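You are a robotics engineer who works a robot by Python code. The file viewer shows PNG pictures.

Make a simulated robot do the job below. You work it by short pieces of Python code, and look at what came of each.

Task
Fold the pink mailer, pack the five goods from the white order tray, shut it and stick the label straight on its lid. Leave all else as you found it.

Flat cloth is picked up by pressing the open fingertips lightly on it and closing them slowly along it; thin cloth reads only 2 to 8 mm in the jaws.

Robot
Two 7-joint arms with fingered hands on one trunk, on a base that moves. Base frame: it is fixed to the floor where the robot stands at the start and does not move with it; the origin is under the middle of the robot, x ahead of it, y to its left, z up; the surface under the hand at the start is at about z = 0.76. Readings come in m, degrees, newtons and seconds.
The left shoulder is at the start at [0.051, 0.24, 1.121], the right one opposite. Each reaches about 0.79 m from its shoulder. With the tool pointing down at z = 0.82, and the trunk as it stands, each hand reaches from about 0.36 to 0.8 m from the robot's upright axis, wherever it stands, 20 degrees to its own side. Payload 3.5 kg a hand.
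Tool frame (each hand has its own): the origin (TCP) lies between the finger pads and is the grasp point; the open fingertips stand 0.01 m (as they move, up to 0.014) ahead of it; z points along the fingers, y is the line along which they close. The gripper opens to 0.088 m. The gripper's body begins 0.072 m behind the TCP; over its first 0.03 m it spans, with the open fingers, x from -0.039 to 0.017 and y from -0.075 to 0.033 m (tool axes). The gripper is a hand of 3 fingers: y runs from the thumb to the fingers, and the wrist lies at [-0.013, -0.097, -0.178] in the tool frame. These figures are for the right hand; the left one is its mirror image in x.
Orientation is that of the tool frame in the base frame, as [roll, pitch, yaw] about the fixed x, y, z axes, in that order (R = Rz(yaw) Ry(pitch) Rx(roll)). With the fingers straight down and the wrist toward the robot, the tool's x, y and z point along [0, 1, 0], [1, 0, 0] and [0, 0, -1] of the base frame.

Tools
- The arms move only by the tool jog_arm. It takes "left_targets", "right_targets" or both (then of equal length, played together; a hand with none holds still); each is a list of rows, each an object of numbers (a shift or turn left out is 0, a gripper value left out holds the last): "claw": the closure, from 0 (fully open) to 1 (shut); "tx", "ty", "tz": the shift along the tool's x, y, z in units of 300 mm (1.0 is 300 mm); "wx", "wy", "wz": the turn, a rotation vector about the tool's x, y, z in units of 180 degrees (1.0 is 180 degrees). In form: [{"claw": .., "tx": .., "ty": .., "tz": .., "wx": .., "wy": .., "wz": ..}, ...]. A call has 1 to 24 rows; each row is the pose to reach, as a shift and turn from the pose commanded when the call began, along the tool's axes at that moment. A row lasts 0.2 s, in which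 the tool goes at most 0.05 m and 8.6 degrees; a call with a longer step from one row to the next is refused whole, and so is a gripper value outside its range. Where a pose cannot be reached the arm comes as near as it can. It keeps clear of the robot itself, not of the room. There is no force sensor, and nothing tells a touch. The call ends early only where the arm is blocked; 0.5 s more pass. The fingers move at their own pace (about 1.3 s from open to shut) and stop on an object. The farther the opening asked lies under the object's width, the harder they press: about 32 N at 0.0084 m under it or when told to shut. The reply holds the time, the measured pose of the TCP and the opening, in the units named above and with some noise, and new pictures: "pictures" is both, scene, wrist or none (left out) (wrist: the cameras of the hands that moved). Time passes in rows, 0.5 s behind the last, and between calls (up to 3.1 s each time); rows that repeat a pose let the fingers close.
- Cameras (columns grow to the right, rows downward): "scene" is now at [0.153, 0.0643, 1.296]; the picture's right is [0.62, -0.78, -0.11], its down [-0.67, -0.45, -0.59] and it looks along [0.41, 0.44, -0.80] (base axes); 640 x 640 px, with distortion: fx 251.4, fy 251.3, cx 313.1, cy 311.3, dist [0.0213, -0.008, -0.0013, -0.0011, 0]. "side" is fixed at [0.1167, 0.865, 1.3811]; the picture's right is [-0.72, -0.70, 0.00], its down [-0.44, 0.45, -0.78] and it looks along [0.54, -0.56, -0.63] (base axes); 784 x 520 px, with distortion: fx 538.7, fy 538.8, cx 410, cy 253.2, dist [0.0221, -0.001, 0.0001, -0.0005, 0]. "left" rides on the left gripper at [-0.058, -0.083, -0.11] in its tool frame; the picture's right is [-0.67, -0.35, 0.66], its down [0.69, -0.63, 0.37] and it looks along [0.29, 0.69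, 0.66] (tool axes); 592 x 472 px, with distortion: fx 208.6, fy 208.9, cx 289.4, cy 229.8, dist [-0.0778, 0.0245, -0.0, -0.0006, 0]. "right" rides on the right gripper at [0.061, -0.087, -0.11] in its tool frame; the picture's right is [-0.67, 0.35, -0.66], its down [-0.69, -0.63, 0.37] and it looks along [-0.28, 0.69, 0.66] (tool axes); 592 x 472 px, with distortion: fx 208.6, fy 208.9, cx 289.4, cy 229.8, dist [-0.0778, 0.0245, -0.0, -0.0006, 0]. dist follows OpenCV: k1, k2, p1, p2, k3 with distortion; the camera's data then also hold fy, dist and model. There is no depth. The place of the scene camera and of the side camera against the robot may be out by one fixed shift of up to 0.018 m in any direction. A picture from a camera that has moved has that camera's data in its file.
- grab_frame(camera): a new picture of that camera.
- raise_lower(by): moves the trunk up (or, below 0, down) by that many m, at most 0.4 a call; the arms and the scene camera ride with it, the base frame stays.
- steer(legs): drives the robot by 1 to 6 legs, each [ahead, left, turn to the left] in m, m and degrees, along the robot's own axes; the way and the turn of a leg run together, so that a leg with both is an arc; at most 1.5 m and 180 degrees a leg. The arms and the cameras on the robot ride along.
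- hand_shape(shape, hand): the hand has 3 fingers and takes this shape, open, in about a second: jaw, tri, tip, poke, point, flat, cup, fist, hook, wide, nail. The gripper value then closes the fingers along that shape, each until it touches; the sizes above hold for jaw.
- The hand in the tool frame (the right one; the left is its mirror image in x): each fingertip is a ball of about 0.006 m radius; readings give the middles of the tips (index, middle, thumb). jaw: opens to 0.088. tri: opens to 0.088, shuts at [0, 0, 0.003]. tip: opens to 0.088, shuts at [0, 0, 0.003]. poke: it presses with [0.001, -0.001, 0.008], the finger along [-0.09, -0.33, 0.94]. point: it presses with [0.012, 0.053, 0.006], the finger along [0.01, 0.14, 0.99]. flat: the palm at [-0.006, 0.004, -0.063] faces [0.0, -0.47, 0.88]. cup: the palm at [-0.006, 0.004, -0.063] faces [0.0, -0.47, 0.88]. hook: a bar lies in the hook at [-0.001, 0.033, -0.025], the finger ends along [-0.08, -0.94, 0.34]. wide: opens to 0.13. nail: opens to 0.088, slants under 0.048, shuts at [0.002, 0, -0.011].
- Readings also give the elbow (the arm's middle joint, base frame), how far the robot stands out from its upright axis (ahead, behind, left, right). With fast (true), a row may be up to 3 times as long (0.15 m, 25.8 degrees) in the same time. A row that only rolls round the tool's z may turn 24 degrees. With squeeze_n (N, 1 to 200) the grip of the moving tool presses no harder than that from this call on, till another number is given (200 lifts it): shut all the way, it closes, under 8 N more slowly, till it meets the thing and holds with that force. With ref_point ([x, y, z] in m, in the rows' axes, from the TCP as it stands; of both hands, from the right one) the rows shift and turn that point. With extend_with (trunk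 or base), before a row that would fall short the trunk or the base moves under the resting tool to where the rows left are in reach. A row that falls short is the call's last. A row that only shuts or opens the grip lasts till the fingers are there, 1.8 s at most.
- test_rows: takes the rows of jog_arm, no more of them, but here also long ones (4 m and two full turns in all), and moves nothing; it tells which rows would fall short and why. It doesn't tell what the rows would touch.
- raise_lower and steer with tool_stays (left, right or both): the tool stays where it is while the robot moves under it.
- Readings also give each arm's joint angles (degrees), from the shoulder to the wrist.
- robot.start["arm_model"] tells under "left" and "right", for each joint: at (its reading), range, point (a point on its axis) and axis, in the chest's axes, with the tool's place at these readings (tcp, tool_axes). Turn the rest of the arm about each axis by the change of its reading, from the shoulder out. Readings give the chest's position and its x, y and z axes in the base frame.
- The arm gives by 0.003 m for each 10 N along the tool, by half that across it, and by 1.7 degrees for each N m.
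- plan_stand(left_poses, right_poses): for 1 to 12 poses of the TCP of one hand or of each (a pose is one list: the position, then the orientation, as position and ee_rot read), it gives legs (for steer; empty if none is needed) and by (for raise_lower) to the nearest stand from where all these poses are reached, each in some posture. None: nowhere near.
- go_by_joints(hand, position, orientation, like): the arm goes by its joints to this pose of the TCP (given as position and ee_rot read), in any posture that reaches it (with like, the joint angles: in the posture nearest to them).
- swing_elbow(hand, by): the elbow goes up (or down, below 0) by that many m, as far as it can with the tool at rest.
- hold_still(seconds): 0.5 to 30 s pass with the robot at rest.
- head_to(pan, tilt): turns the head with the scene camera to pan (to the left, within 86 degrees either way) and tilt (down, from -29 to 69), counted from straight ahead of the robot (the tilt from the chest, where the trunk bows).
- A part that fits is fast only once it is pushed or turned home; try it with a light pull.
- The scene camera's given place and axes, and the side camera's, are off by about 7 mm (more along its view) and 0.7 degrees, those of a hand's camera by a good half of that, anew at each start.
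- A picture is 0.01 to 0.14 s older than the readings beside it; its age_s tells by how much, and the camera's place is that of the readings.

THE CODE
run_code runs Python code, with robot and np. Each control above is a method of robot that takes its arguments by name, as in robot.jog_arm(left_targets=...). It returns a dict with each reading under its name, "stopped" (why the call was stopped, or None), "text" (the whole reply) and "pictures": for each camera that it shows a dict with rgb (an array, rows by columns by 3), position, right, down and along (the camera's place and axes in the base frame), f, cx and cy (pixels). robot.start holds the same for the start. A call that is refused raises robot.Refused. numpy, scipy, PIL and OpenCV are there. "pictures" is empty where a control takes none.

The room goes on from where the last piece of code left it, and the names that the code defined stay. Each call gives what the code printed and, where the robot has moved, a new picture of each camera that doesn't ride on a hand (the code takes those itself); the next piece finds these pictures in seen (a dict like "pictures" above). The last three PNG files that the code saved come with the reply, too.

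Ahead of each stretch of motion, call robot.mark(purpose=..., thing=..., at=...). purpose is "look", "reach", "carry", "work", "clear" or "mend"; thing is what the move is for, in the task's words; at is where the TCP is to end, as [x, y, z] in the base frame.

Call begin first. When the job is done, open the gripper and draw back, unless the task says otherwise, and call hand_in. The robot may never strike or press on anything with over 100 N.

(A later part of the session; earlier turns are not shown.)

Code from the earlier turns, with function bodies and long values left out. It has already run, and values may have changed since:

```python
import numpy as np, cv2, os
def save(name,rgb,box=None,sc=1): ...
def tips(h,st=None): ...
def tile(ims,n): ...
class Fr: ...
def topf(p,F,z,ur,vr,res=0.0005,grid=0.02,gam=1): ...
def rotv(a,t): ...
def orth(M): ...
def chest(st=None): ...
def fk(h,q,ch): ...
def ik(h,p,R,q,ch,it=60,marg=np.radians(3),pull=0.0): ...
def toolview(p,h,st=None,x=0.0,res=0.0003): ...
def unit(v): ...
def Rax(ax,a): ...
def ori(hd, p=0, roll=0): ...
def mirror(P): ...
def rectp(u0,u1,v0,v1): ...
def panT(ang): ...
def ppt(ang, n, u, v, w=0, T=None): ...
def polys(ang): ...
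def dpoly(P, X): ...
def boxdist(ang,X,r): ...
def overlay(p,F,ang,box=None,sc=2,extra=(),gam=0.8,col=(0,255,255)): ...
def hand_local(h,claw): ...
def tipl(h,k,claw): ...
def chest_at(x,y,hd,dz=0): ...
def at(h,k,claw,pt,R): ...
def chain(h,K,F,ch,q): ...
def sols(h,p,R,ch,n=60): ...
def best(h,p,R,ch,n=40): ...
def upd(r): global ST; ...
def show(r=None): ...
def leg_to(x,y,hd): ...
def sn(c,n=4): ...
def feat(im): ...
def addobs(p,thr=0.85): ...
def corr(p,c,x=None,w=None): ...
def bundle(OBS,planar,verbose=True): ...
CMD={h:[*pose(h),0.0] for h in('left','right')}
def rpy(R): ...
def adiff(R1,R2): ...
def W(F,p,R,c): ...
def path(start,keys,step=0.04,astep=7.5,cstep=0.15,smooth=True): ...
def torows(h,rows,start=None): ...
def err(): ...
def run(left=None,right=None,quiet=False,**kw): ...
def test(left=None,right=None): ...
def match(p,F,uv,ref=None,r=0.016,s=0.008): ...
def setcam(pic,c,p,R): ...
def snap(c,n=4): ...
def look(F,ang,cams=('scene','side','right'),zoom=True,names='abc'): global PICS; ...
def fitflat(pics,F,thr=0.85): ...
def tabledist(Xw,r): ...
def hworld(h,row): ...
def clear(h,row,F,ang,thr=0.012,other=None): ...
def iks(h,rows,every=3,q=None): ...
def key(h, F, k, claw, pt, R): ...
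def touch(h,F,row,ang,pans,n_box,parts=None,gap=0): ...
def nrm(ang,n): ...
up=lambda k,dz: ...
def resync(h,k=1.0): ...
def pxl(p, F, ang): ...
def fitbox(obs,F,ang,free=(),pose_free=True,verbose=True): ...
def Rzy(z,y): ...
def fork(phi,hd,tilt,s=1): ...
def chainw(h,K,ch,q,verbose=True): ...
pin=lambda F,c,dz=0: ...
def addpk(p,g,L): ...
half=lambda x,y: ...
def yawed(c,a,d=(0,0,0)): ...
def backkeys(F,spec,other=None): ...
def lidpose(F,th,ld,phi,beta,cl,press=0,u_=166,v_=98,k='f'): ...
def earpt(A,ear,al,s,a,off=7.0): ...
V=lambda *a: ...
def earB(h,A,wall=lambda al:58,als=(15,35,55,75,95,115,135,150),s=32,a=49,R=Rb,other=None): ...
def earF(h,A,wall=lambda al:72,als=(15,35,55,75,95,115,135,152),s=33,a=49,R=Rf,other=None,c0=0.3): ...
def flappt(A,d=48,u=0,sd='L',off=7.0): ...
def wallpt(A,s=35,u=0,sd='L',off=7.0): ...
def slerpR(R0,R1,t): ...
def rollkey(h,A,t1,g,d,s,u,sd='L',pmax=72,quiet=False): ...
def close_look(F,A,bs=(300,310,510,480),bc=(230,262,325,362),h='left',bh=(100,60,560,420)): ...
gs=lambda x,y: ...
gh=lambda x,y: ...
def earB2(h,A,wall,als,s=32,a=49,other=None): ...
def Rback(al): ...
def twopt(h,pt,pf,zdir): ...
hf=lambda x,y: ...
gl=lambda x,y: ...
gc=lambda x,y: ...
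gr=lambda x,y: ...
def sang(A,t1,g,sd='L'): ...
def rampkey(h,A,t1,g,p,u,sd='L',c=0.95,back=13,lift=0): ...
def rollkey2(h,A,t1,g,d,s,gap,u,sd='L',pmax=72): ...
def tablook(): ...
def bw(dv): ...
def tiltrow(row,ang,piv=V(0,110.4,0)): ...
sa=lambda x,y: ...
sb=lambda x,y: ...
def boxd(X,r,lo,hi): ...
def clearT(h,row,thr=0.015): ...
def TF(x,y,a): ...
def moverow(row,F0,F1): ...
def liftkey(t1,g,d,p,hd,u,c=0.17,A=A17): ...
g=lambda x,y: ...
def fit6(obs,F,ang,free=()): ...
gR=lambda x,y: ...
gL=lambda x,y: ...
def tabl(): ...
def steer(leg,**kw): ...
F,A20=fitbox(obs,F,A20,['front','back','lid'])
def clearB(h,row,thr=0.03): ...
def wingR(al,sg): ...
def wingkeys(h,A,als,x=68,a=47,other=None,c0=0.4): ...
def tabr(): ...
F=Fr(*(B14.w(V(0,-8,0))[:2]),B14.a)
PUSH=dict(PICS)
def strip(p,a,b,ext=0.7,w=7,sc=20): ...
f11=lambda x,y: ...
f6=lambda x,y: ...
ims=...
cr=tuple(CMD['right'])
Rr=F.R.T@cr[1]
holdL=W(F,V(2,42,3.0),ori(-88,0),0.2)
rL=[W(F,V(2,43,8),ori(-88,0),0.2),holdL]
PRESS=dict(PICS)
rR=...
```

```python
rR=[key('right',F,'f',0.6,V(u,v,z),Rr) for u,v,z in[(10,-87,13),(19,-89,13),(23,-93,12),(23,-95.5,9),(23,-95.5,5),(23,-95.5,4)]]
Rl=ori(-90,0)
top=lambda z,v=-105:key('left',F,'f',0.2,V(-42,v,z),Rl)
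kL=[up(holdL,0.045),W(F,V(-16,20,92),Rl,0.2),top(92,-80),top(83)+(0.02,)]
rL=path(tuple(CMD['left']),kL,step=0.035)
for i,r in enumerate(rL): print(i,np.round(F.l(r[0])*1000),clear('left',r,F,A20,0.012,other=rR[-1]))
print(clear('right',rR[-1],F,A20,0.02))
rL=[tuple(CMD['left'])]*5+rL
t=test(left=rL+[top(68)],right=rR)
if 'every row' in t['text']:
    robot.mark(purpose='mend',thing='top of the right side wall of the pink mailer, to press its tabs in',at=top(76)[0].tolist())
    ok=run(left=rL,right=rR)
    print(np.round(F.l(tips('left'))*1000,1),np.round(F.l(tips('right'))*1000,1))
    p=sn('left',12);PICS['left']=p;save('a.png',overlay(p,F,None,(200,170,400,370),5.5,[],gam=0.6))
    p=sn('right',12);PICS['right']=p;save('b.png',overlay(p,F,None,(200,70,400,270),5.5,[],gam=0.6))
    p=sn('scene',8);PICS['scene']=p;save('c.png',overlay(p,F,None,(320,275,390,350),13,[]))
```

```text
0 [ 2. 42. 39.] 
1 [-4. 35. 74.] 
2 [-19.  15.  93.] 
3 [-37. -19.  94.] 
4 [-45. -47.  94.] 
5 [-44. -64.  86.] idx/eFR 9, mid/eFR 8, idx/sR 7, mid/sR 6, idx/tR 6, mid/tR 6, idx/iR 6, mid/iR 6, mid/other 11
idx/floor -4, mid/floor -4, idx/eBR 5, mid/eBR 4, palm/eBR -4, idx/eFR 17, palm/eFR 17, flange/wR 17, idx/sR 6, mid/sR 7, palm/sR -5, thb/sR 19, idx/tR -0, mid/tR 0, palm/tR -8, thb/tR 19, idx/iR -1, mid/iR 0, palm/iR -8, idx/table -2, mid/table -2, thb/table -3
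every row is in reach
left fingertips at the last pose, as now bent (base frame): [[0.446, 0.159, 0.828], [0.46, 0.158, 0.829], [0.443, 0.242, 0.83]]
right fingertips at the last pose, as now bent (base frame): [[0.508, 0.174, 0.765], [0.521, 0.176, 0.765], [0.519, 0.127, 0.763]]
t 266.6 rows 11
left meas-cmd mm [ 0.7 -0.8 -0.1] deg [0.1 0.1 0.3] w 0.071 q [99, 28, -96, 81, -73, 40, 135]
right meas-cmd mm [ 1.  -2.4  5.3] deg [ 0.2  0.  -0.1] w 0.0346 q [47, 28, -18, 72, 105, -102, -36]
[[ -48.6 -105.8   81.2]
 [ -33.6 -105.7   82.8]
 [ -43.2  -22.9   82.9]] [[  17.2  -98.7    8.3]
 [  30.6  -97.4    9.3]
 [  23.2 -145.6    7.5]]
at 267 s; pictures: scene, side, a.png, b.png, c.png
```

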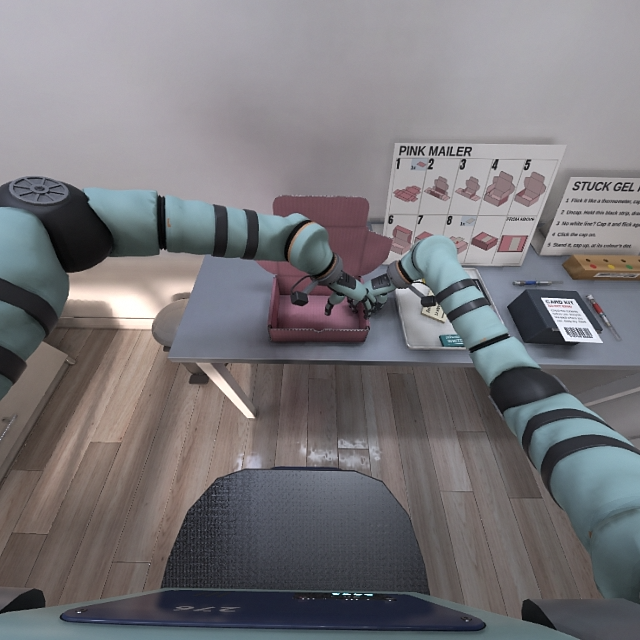

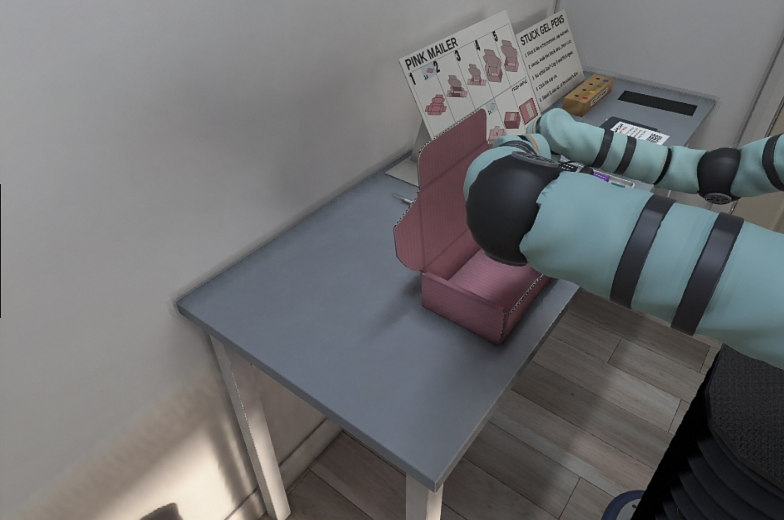

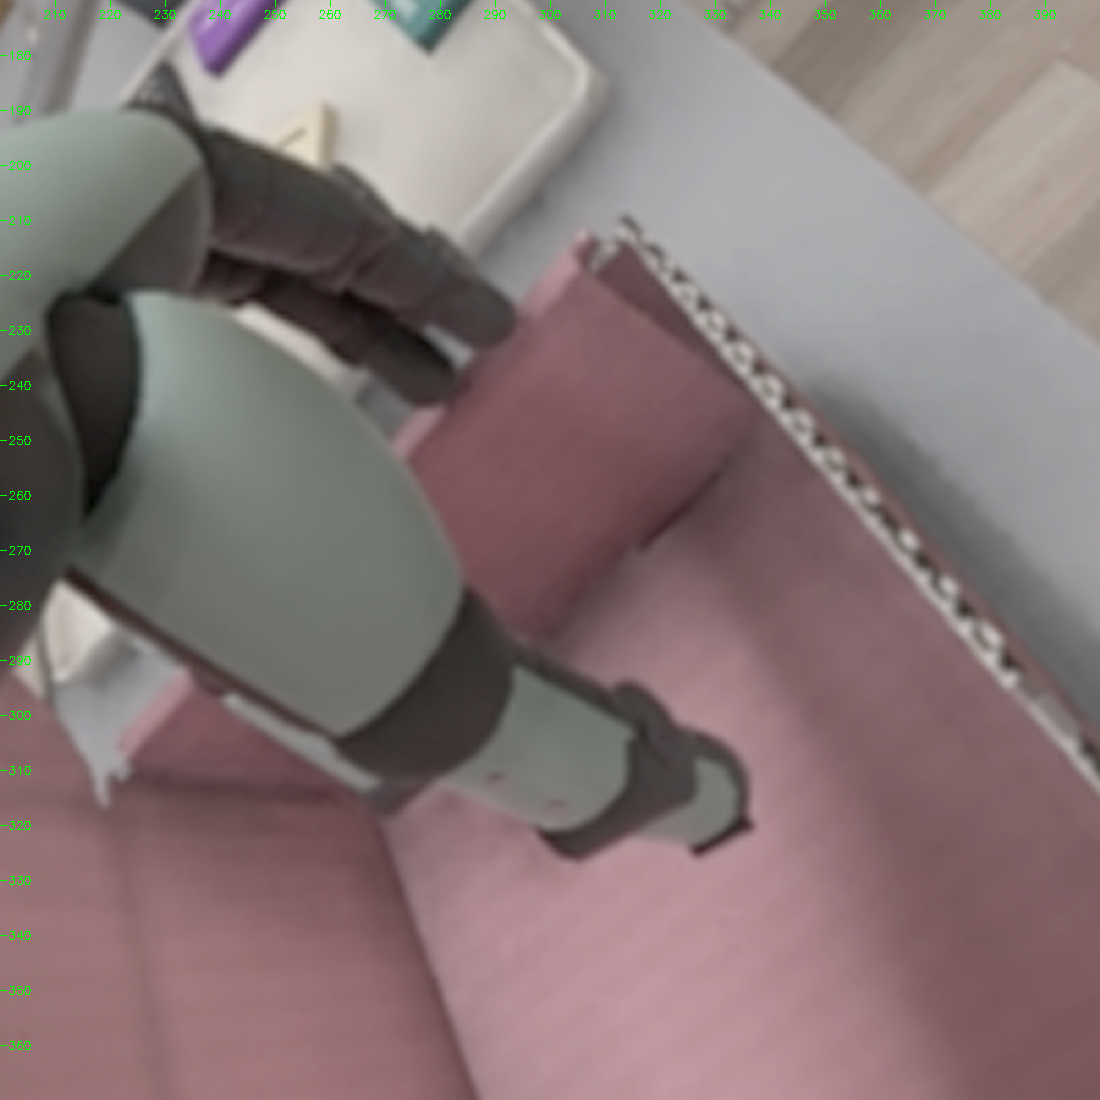

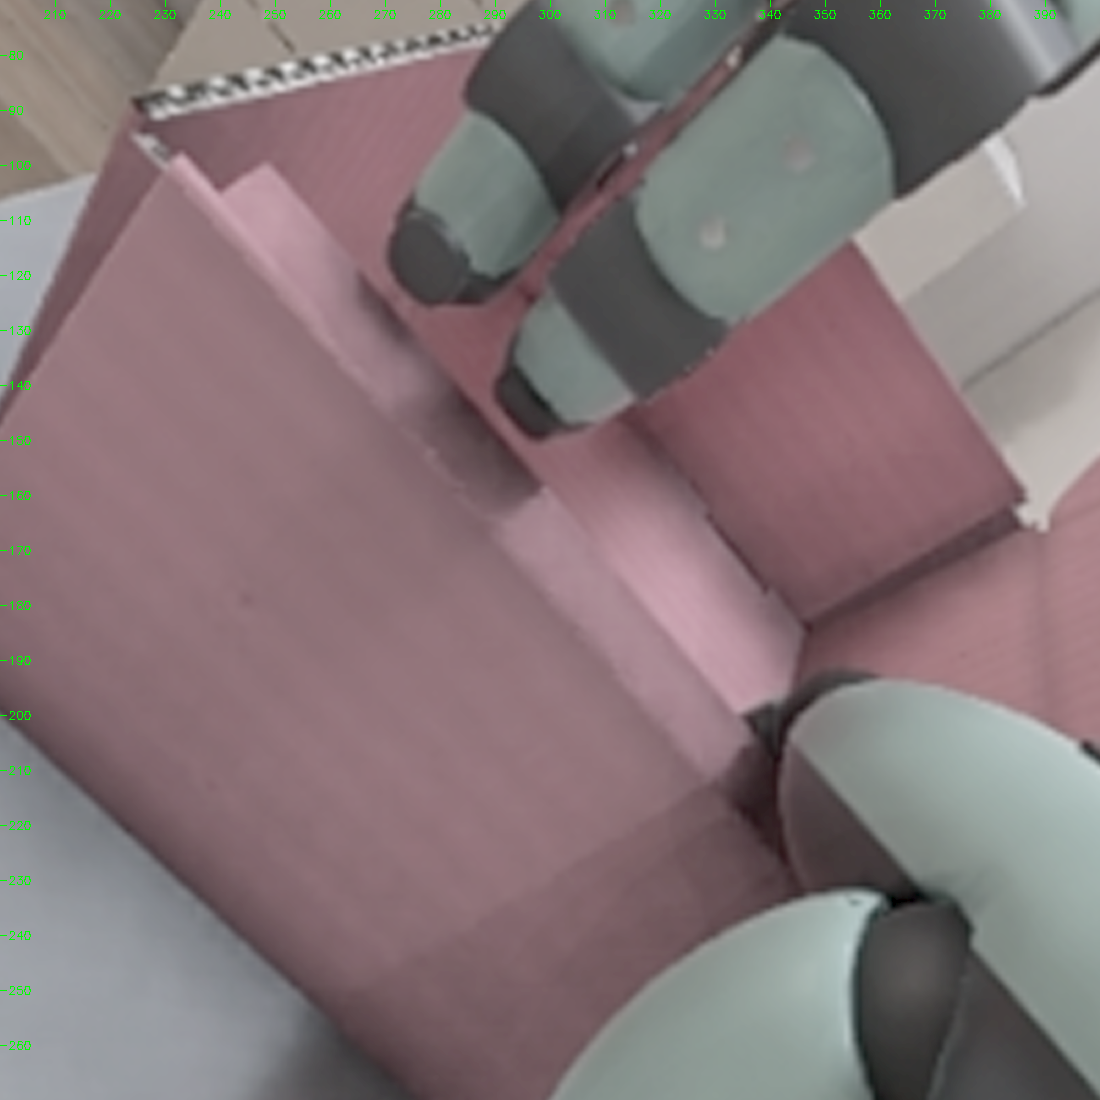

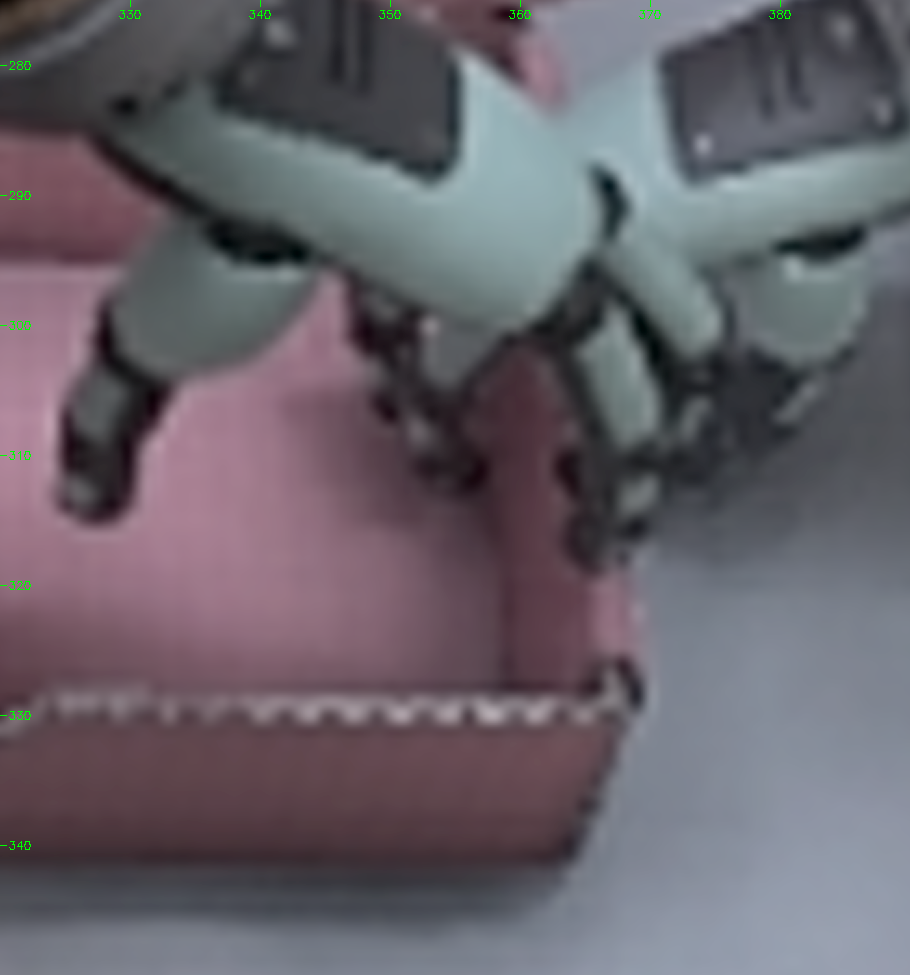

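```python
PRE=dict(PICS)
rL=[top(z,-106.3) for z in(81,78,75,72,69.5,69.5)]
robot.mark(purpose='work',thing='press the right side wall of the pink mailer so that its tabs lock',at=top(76)[0].tolist())
ok=run(left=rL)
print(np.round(F.l(tips('left'))*1000,1),np.round(F.l(tips('right'))*1000,1))
p=sn('left',12);PICS['left']=p;save('a.png',np.hstack([overlay(q,F,None,(285,200,355,290),8,[],gam=0.6) for q in(PRE['left'],p)]))
p=sn('right',12);PICS['right']=p;save('b.png',overlay(p,F,None,(200,70,400,270),5.5,[],gam=0.6))
```

```text
t 268.3 rows 6
left meas-cmd mm [ 0.8 -2.6  9.9] deg [-1.4 -0.4  0.2] w 0.0703 q [97, 28, -95, 80, -73, 39, 134]
right meas-cmd mm [ 0.6 -2.2  5.1] deg [ 0.2 -0.3 -0.1] w 0.0352 q [47, 28, -18, 71, 104, -102, -36]
[[ -47.7 -107.9   79.8]
 [ -33.6 -108.9   80.4]
 [ -43.1  -26.1   78.3]] [[  16.   -97.9    9. ]
 [  30.2  -97.1    9.2]
 [  22.9 -145.3    7.3]]
at 268 s; pictures: scene, side, a.png, b.png
```

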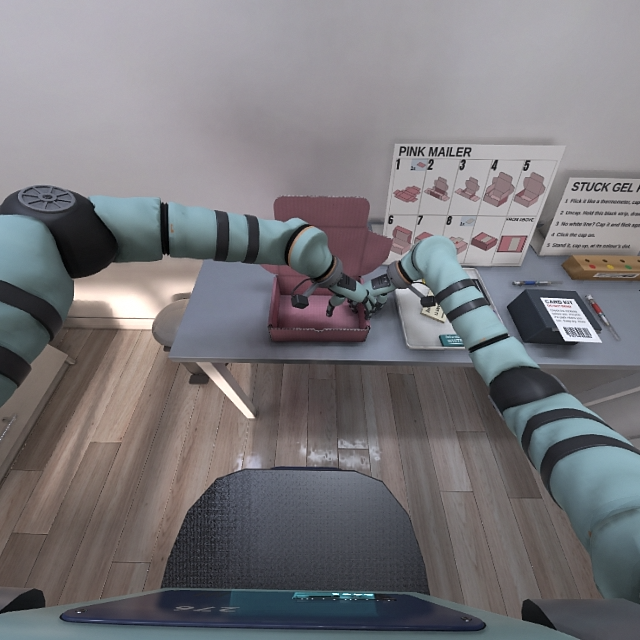

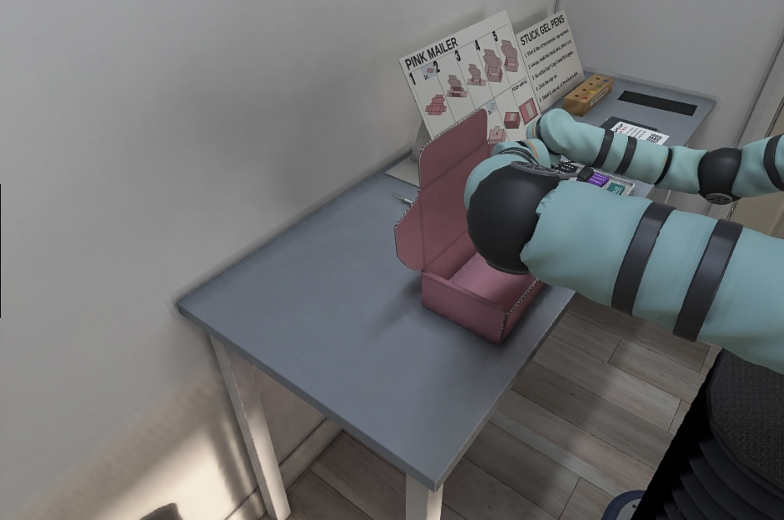

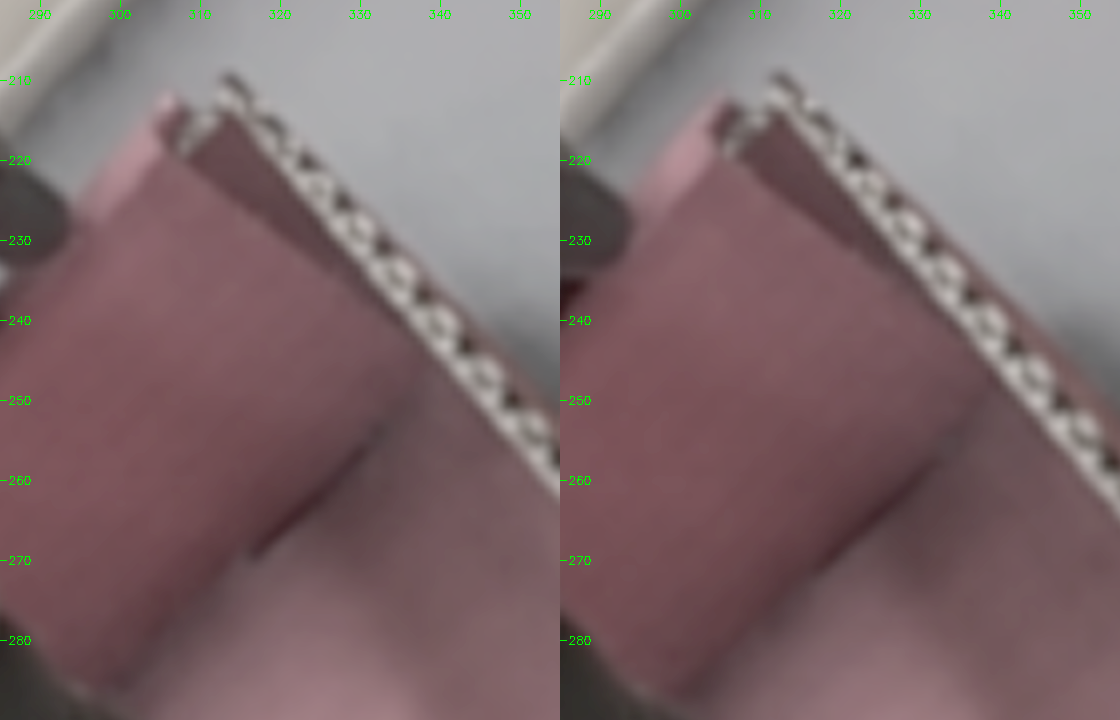

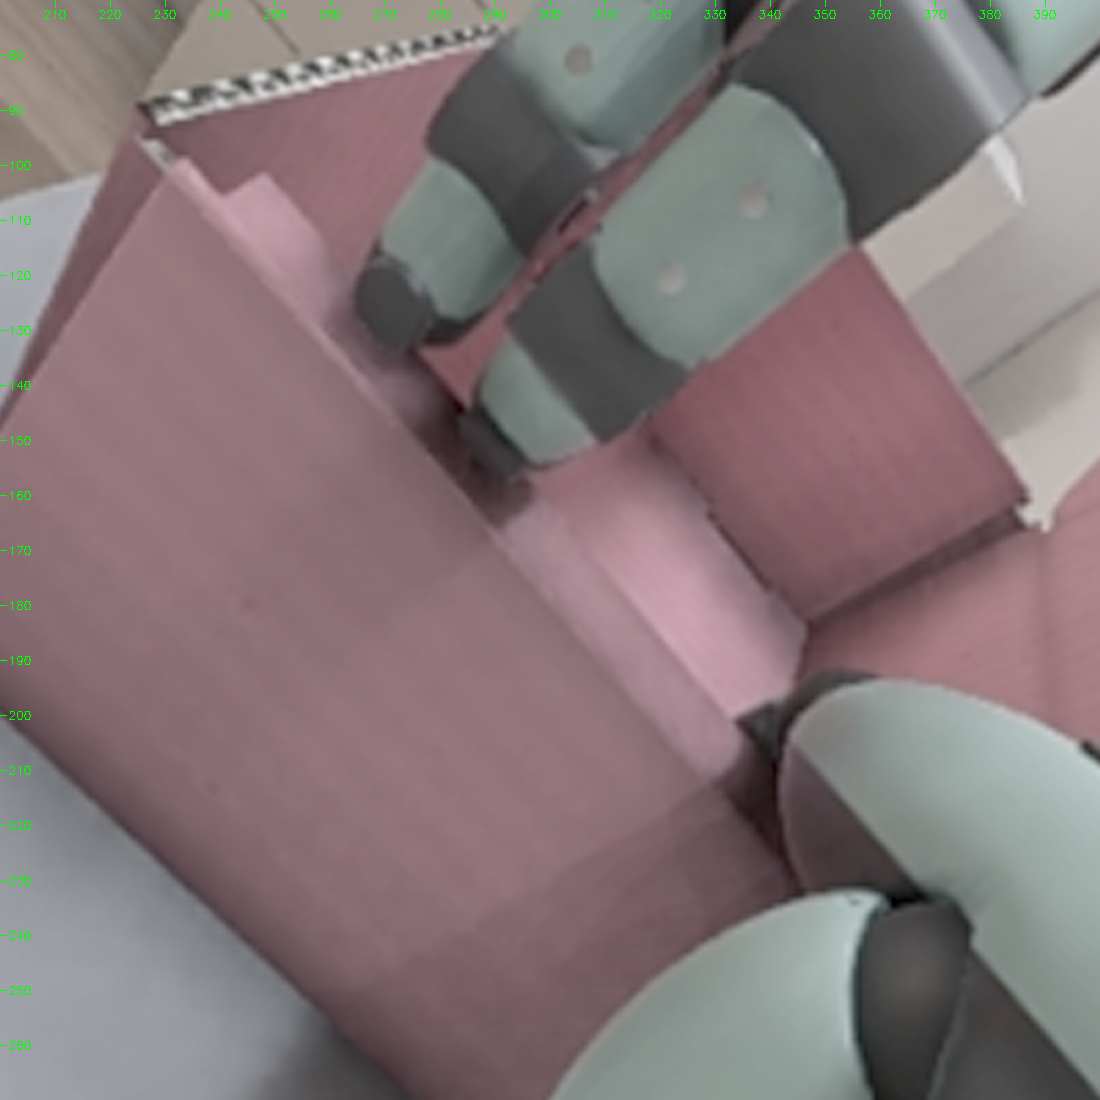

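```python
PRS=dict(PICS)
rR=[key('right',F,'f',0.6,V(u,v,z),Rr) for u,v,z in[(23,-95,8),(23,-92,11),(23,-88,12.5),(23,-84,14)]]
rL=[top(z,-106.3) for z in(69.5,69.5,69.5,69.5,74,79,86)]
robot.mark(purpose='clear',thing='right side wall of the pink mailer',at=rR[-1][0].tolist())
ok=run(left=rL,right=rR)
print(np.round(F.l(tips('left'))*1000,1),np.round(F.l(tips('right'))*1000,1))
p=sn('left',12);PICS['left']=p;save('a.png',np.hstack([overlay(q,F,None,(285,200,355,290),8,[],gam=0.6) for q in(PRE['left'],p)]))
p=sn('right',12);PICS['right']=p;save('b.png',overlay(p,F,None,(200,70,400,270),5.5,[],gam=0.6))
p=sn('scene',8);PICS['scene']=p;save('c.png',overlay(p,F,None,(320,275,390,350),13,[]))
```

```text
t 271.0 rows 7
left meas-cmd mm [ 1.7 -0.9  1. ] deg [0.2 0.  0.2] w 0.0709 q [100, 28, -96, 82, -73, 40, 136]
right meas-cmd mm [-2.  -1.7  0.8] deg [-0.2 -0.   0.1] w 0.0345 q [48, 27, -20, 74, 104, -102, -33]
[[ -46.6 -107.2   86.5]
 [ -32.6 -107.2   86.9]
 [ -42.   -24.4   87. ]] [[  13.3  -85.7   14.5]
 [  28.7  -85.1   13.6]
 [  20.3 -133.2   13.1]]
at 271 s; pictures: scene, side, a.png, b.png, c.png
```

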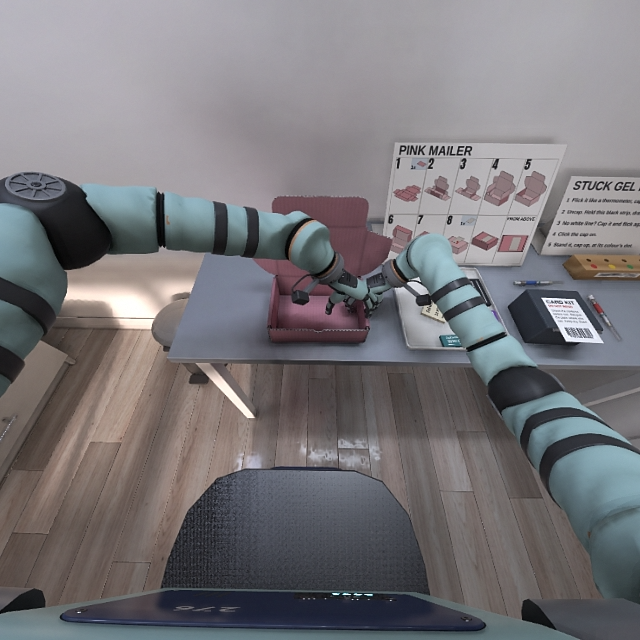

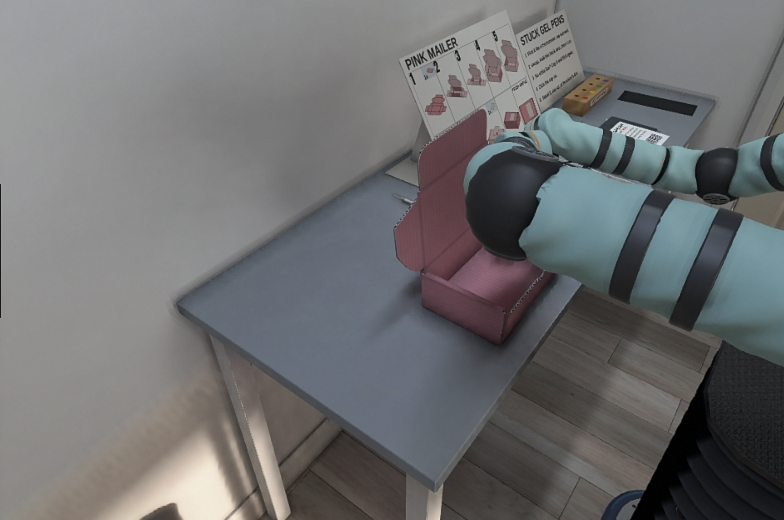

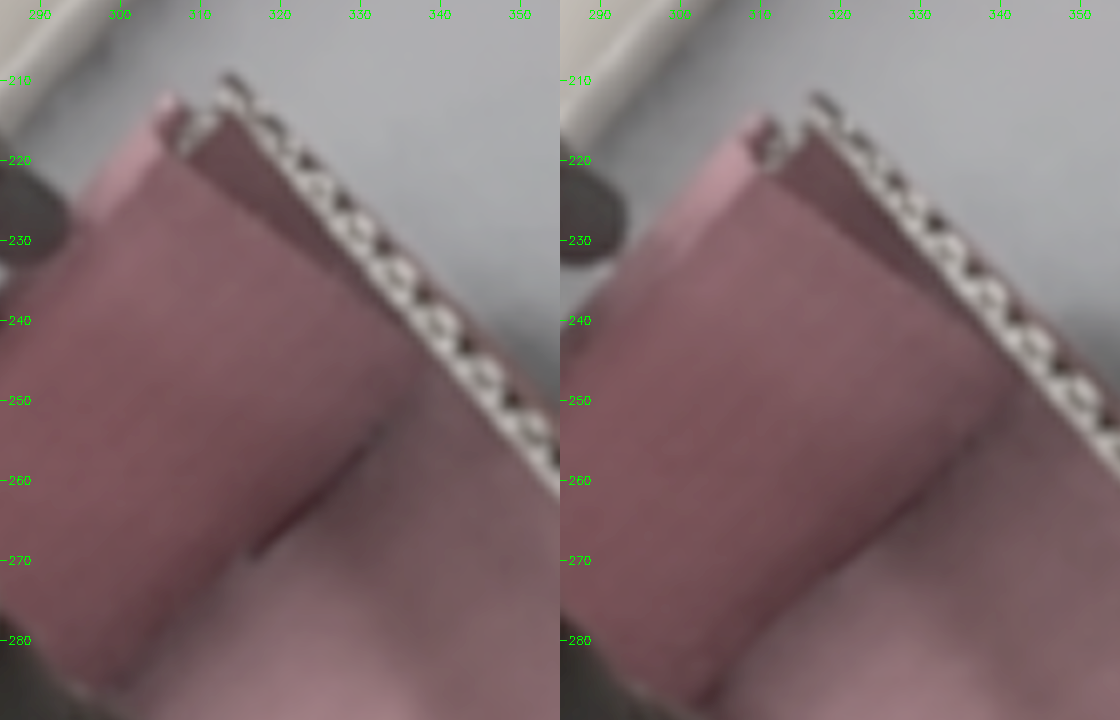

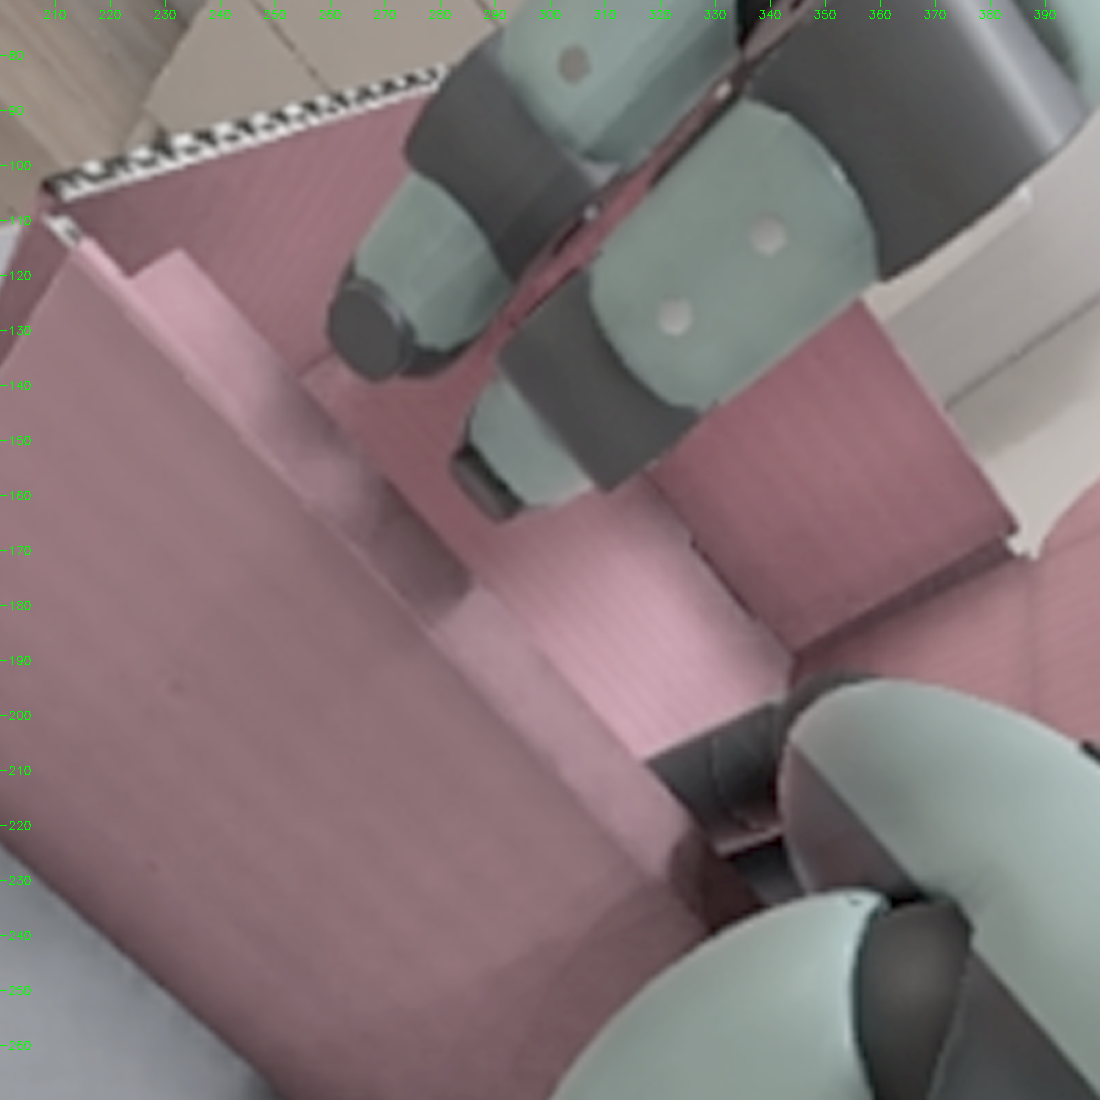

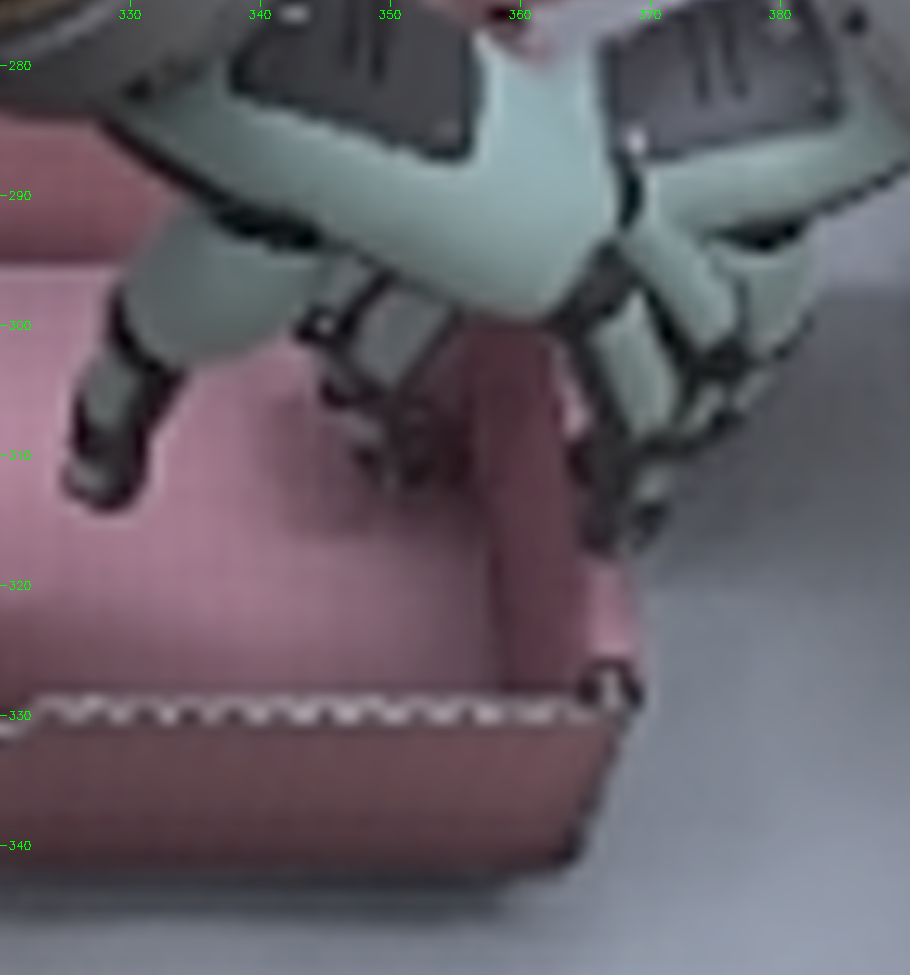

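```python
topL=lambda z,v=108,u=0:key('left',F,'f',0.2,V(u,v,z),Rl)
kL=[key('left',F,'f',0.2,V(-36,-70,96),Rl),key('left',F,'f',0.2,V(-8,70,98),Rl),topL(91,104),topL(85)+(0.02,)]
rL=path(tuple(CMD['left']),kL,step=0.04)
c0=tuple(CMD['right']);Rw0=wingR(0,1);Rc=F.R.T@c0[1]
pt0=ppt(A20,'wR',138.5+68,-(99+48),-16)
kR=[W(F,V(14,-109,55),Rc,0.58),W(F,V(6,-114,102),slerpR(Rc,Rw0,0.05),0.55),key('right',F,'t',0.45,V(8,-204,128),slerpR(Rc,Rw0,0.42)),key('right',F,'t',0.3,V(52,-218,137),slerpR(Rc,Rw0,0.78)),key('right',F,'t',0.25,pt0+V(3,-40,0),Rw0),key('right',F,'t',0.25,pt0,Rw0)+(0.025,)]
rR=[c0]*2+path(c0,kR,step=0.04)
for i,r in enumerate(rR):
    l=rL[min(i,len(rL)-1)];s=clear('right',r,F,A20,0.012,other=l)+clearB('right',r)+clearT('right',r)+' | '+clear('left',l,F,A20,0.014)
    if len(s)>3: print(i,np.round(F.l(r[0])*1000),s)
t=test(left=rL,right=rR)
if 'every row' in t['text']:
    robot.mark(purpose='reach',thing='right wing of the mailer lid (left hand goes to the top of the left wall)',at=rR[-1][0].tolist())
    ok=run(left=rL,right=rR)
    print(np.round(F.l(tips('left'))*1000,1),np.round(F.l(tips('right'))*1000,1))
    look(F,A20,['scene','left','right'])
```

```text
0 [  22. -108.   16.] idx/floor 6, mid/floor 6, palm/eBR 10, thb/eBR 11, palm/sR 9, thb/sR 8, palm/tR 6, thb/tR 8, idx/iR 12, palm/iR 6, idx/table 8, mid/table 8, thb/table 7, palm/other 9 | 
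1 [  22. -108.   16.] idx/floor 6, mid/floor 6, palm/eBR 10, thb/eBR 11, palm/sR 9, thb/sR 8, palm/tR 6, thb/tR 8, idx/iR 12, palm/iR 6, idx/table 8, mid/table 8, thb/table 7 | 
2 [  14. -109.   54.] idx/iR 11, mid/iR 12 | 
5 [   8. -131.  121.]  | idx/sL 8, mid/sL 8, idx/tL 8, mid/tL 8, idx/iL 9, mid/iL 8
6 [  11. -145.  128.]  | idx/sL 8, mid/sL 8, idx/tL 8, mid/tL 8, idx/iL 9, mid/iL 8
7 [  15. -159.  134.]  | idx/sL 8, mid/sL 8, idx/tL 8, mid/tL 8, idx/iL 9, mid/iL 8
8 [  20. -172.  138.]  | idx/sL 8, mid/sL 8, idx/tL 8, mid/tL 8, idx/iL 9, mid/iL 8
9 [  25. -182.  141.]  | idx/sL 8, mid/sL 8, idx/tL 8, mid/tL 8, idx/iL 9, mid/iL 8
10 [  32. -189.  144.]  | idx/sL 8, mid/sL 8, idx/tL 8, mid/tL 8, idx/iL 9, mid/iL 8
11 [  41. -196.  146.]  | idx/sL 8, mid/sL 8, idx/tL 8, mid/tL 8, idx/iL 9, mid/iL 8
12 [  51. -203.  148.]  | idx/sL 8, mid/sL 8, idx/tL 8, mid/tL 8, idx/iL 9, mid/iL 8
13 [  63. -209.  150.]  | idx/sL 8, mid/sL 8, idx/tL 8, mid/tL 8, idx/iL 9, mid/iL 8
14 [  75. -213.  151.]  | idx/sL 8, mid/sL 8, idx/tL 8, mid/tL 8, idx/iL 9, mid/iL 8
15 [  88. -215.  151.]  | idx/sL 8, mid/sL 8, idx/tL 8, mid/tL 8, idx/iL 9, mid/iL 8
16 [ 106. -214.  149.]  | idx/sL 8, mid/sL 8, idx/tL 8, mid/tL 8, idx/iL 9, mid/iL 8
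17 [ 126. -209.  146.]  | idx/sL 8, mid/sL 8, idx/tL 8, mid/tL 8, idx/iL 9, mid/iL 8
18 [ 139. -201.  143.]  | idx/sL 8, mid/sL 8, idx/tL 8, mid/tL 8, idx/iL 9, mid/iL 8
19 [ 141. -186.  143.]  | idx/sL 8, mid/sL 8, idx/tL 8, mid/tL 8, idx/iL 9, mid/iL 8
20 [ 138. -158.  143.] thb/wR 6 | idx/sL 8, mid/sL 8, idx/tL 8, mid/tL 8, idx/iL 9, mid/iL 8
every row is in reach
left fingertips at the last pose, as now bent (base frame): [[0.468, 0.375, 0.846], [0.482, 0.376, 0.846], [0.466, 0.458, 0.847]]
right fingertips at the last pose, as now bent (base frame): [[0.656, 0.123, 0.912], [0.66, 0.119, 0.898], [0.612, 0.129, 0.898]]
t 276.4 rows 21
left meas-cmd mm [-1.  -0.8  2.3] deg [0.2 0.  0.2] w 0.0709 q [89, 56, -91, 85, -65, 55, 101]
right meas-cmd mm [-1.3 -2.6  0.7] deg [-0.3  0.1 -0.3] w 0.0664 q [34, 24, 1, 82, 85, -42, 32]
[[ -7.3 107.4  86.8]
 [  6.7 107.4  87.2]
 [ -2.7 190.3  87.3]] [[ 172.8 -165.2  155.9]
 [ 175.4 -169.8  140.4]
 [  99.7 -148.4  135.3]]
at 276 s; pictures: scene, side, a.png, b.png, c.png
```

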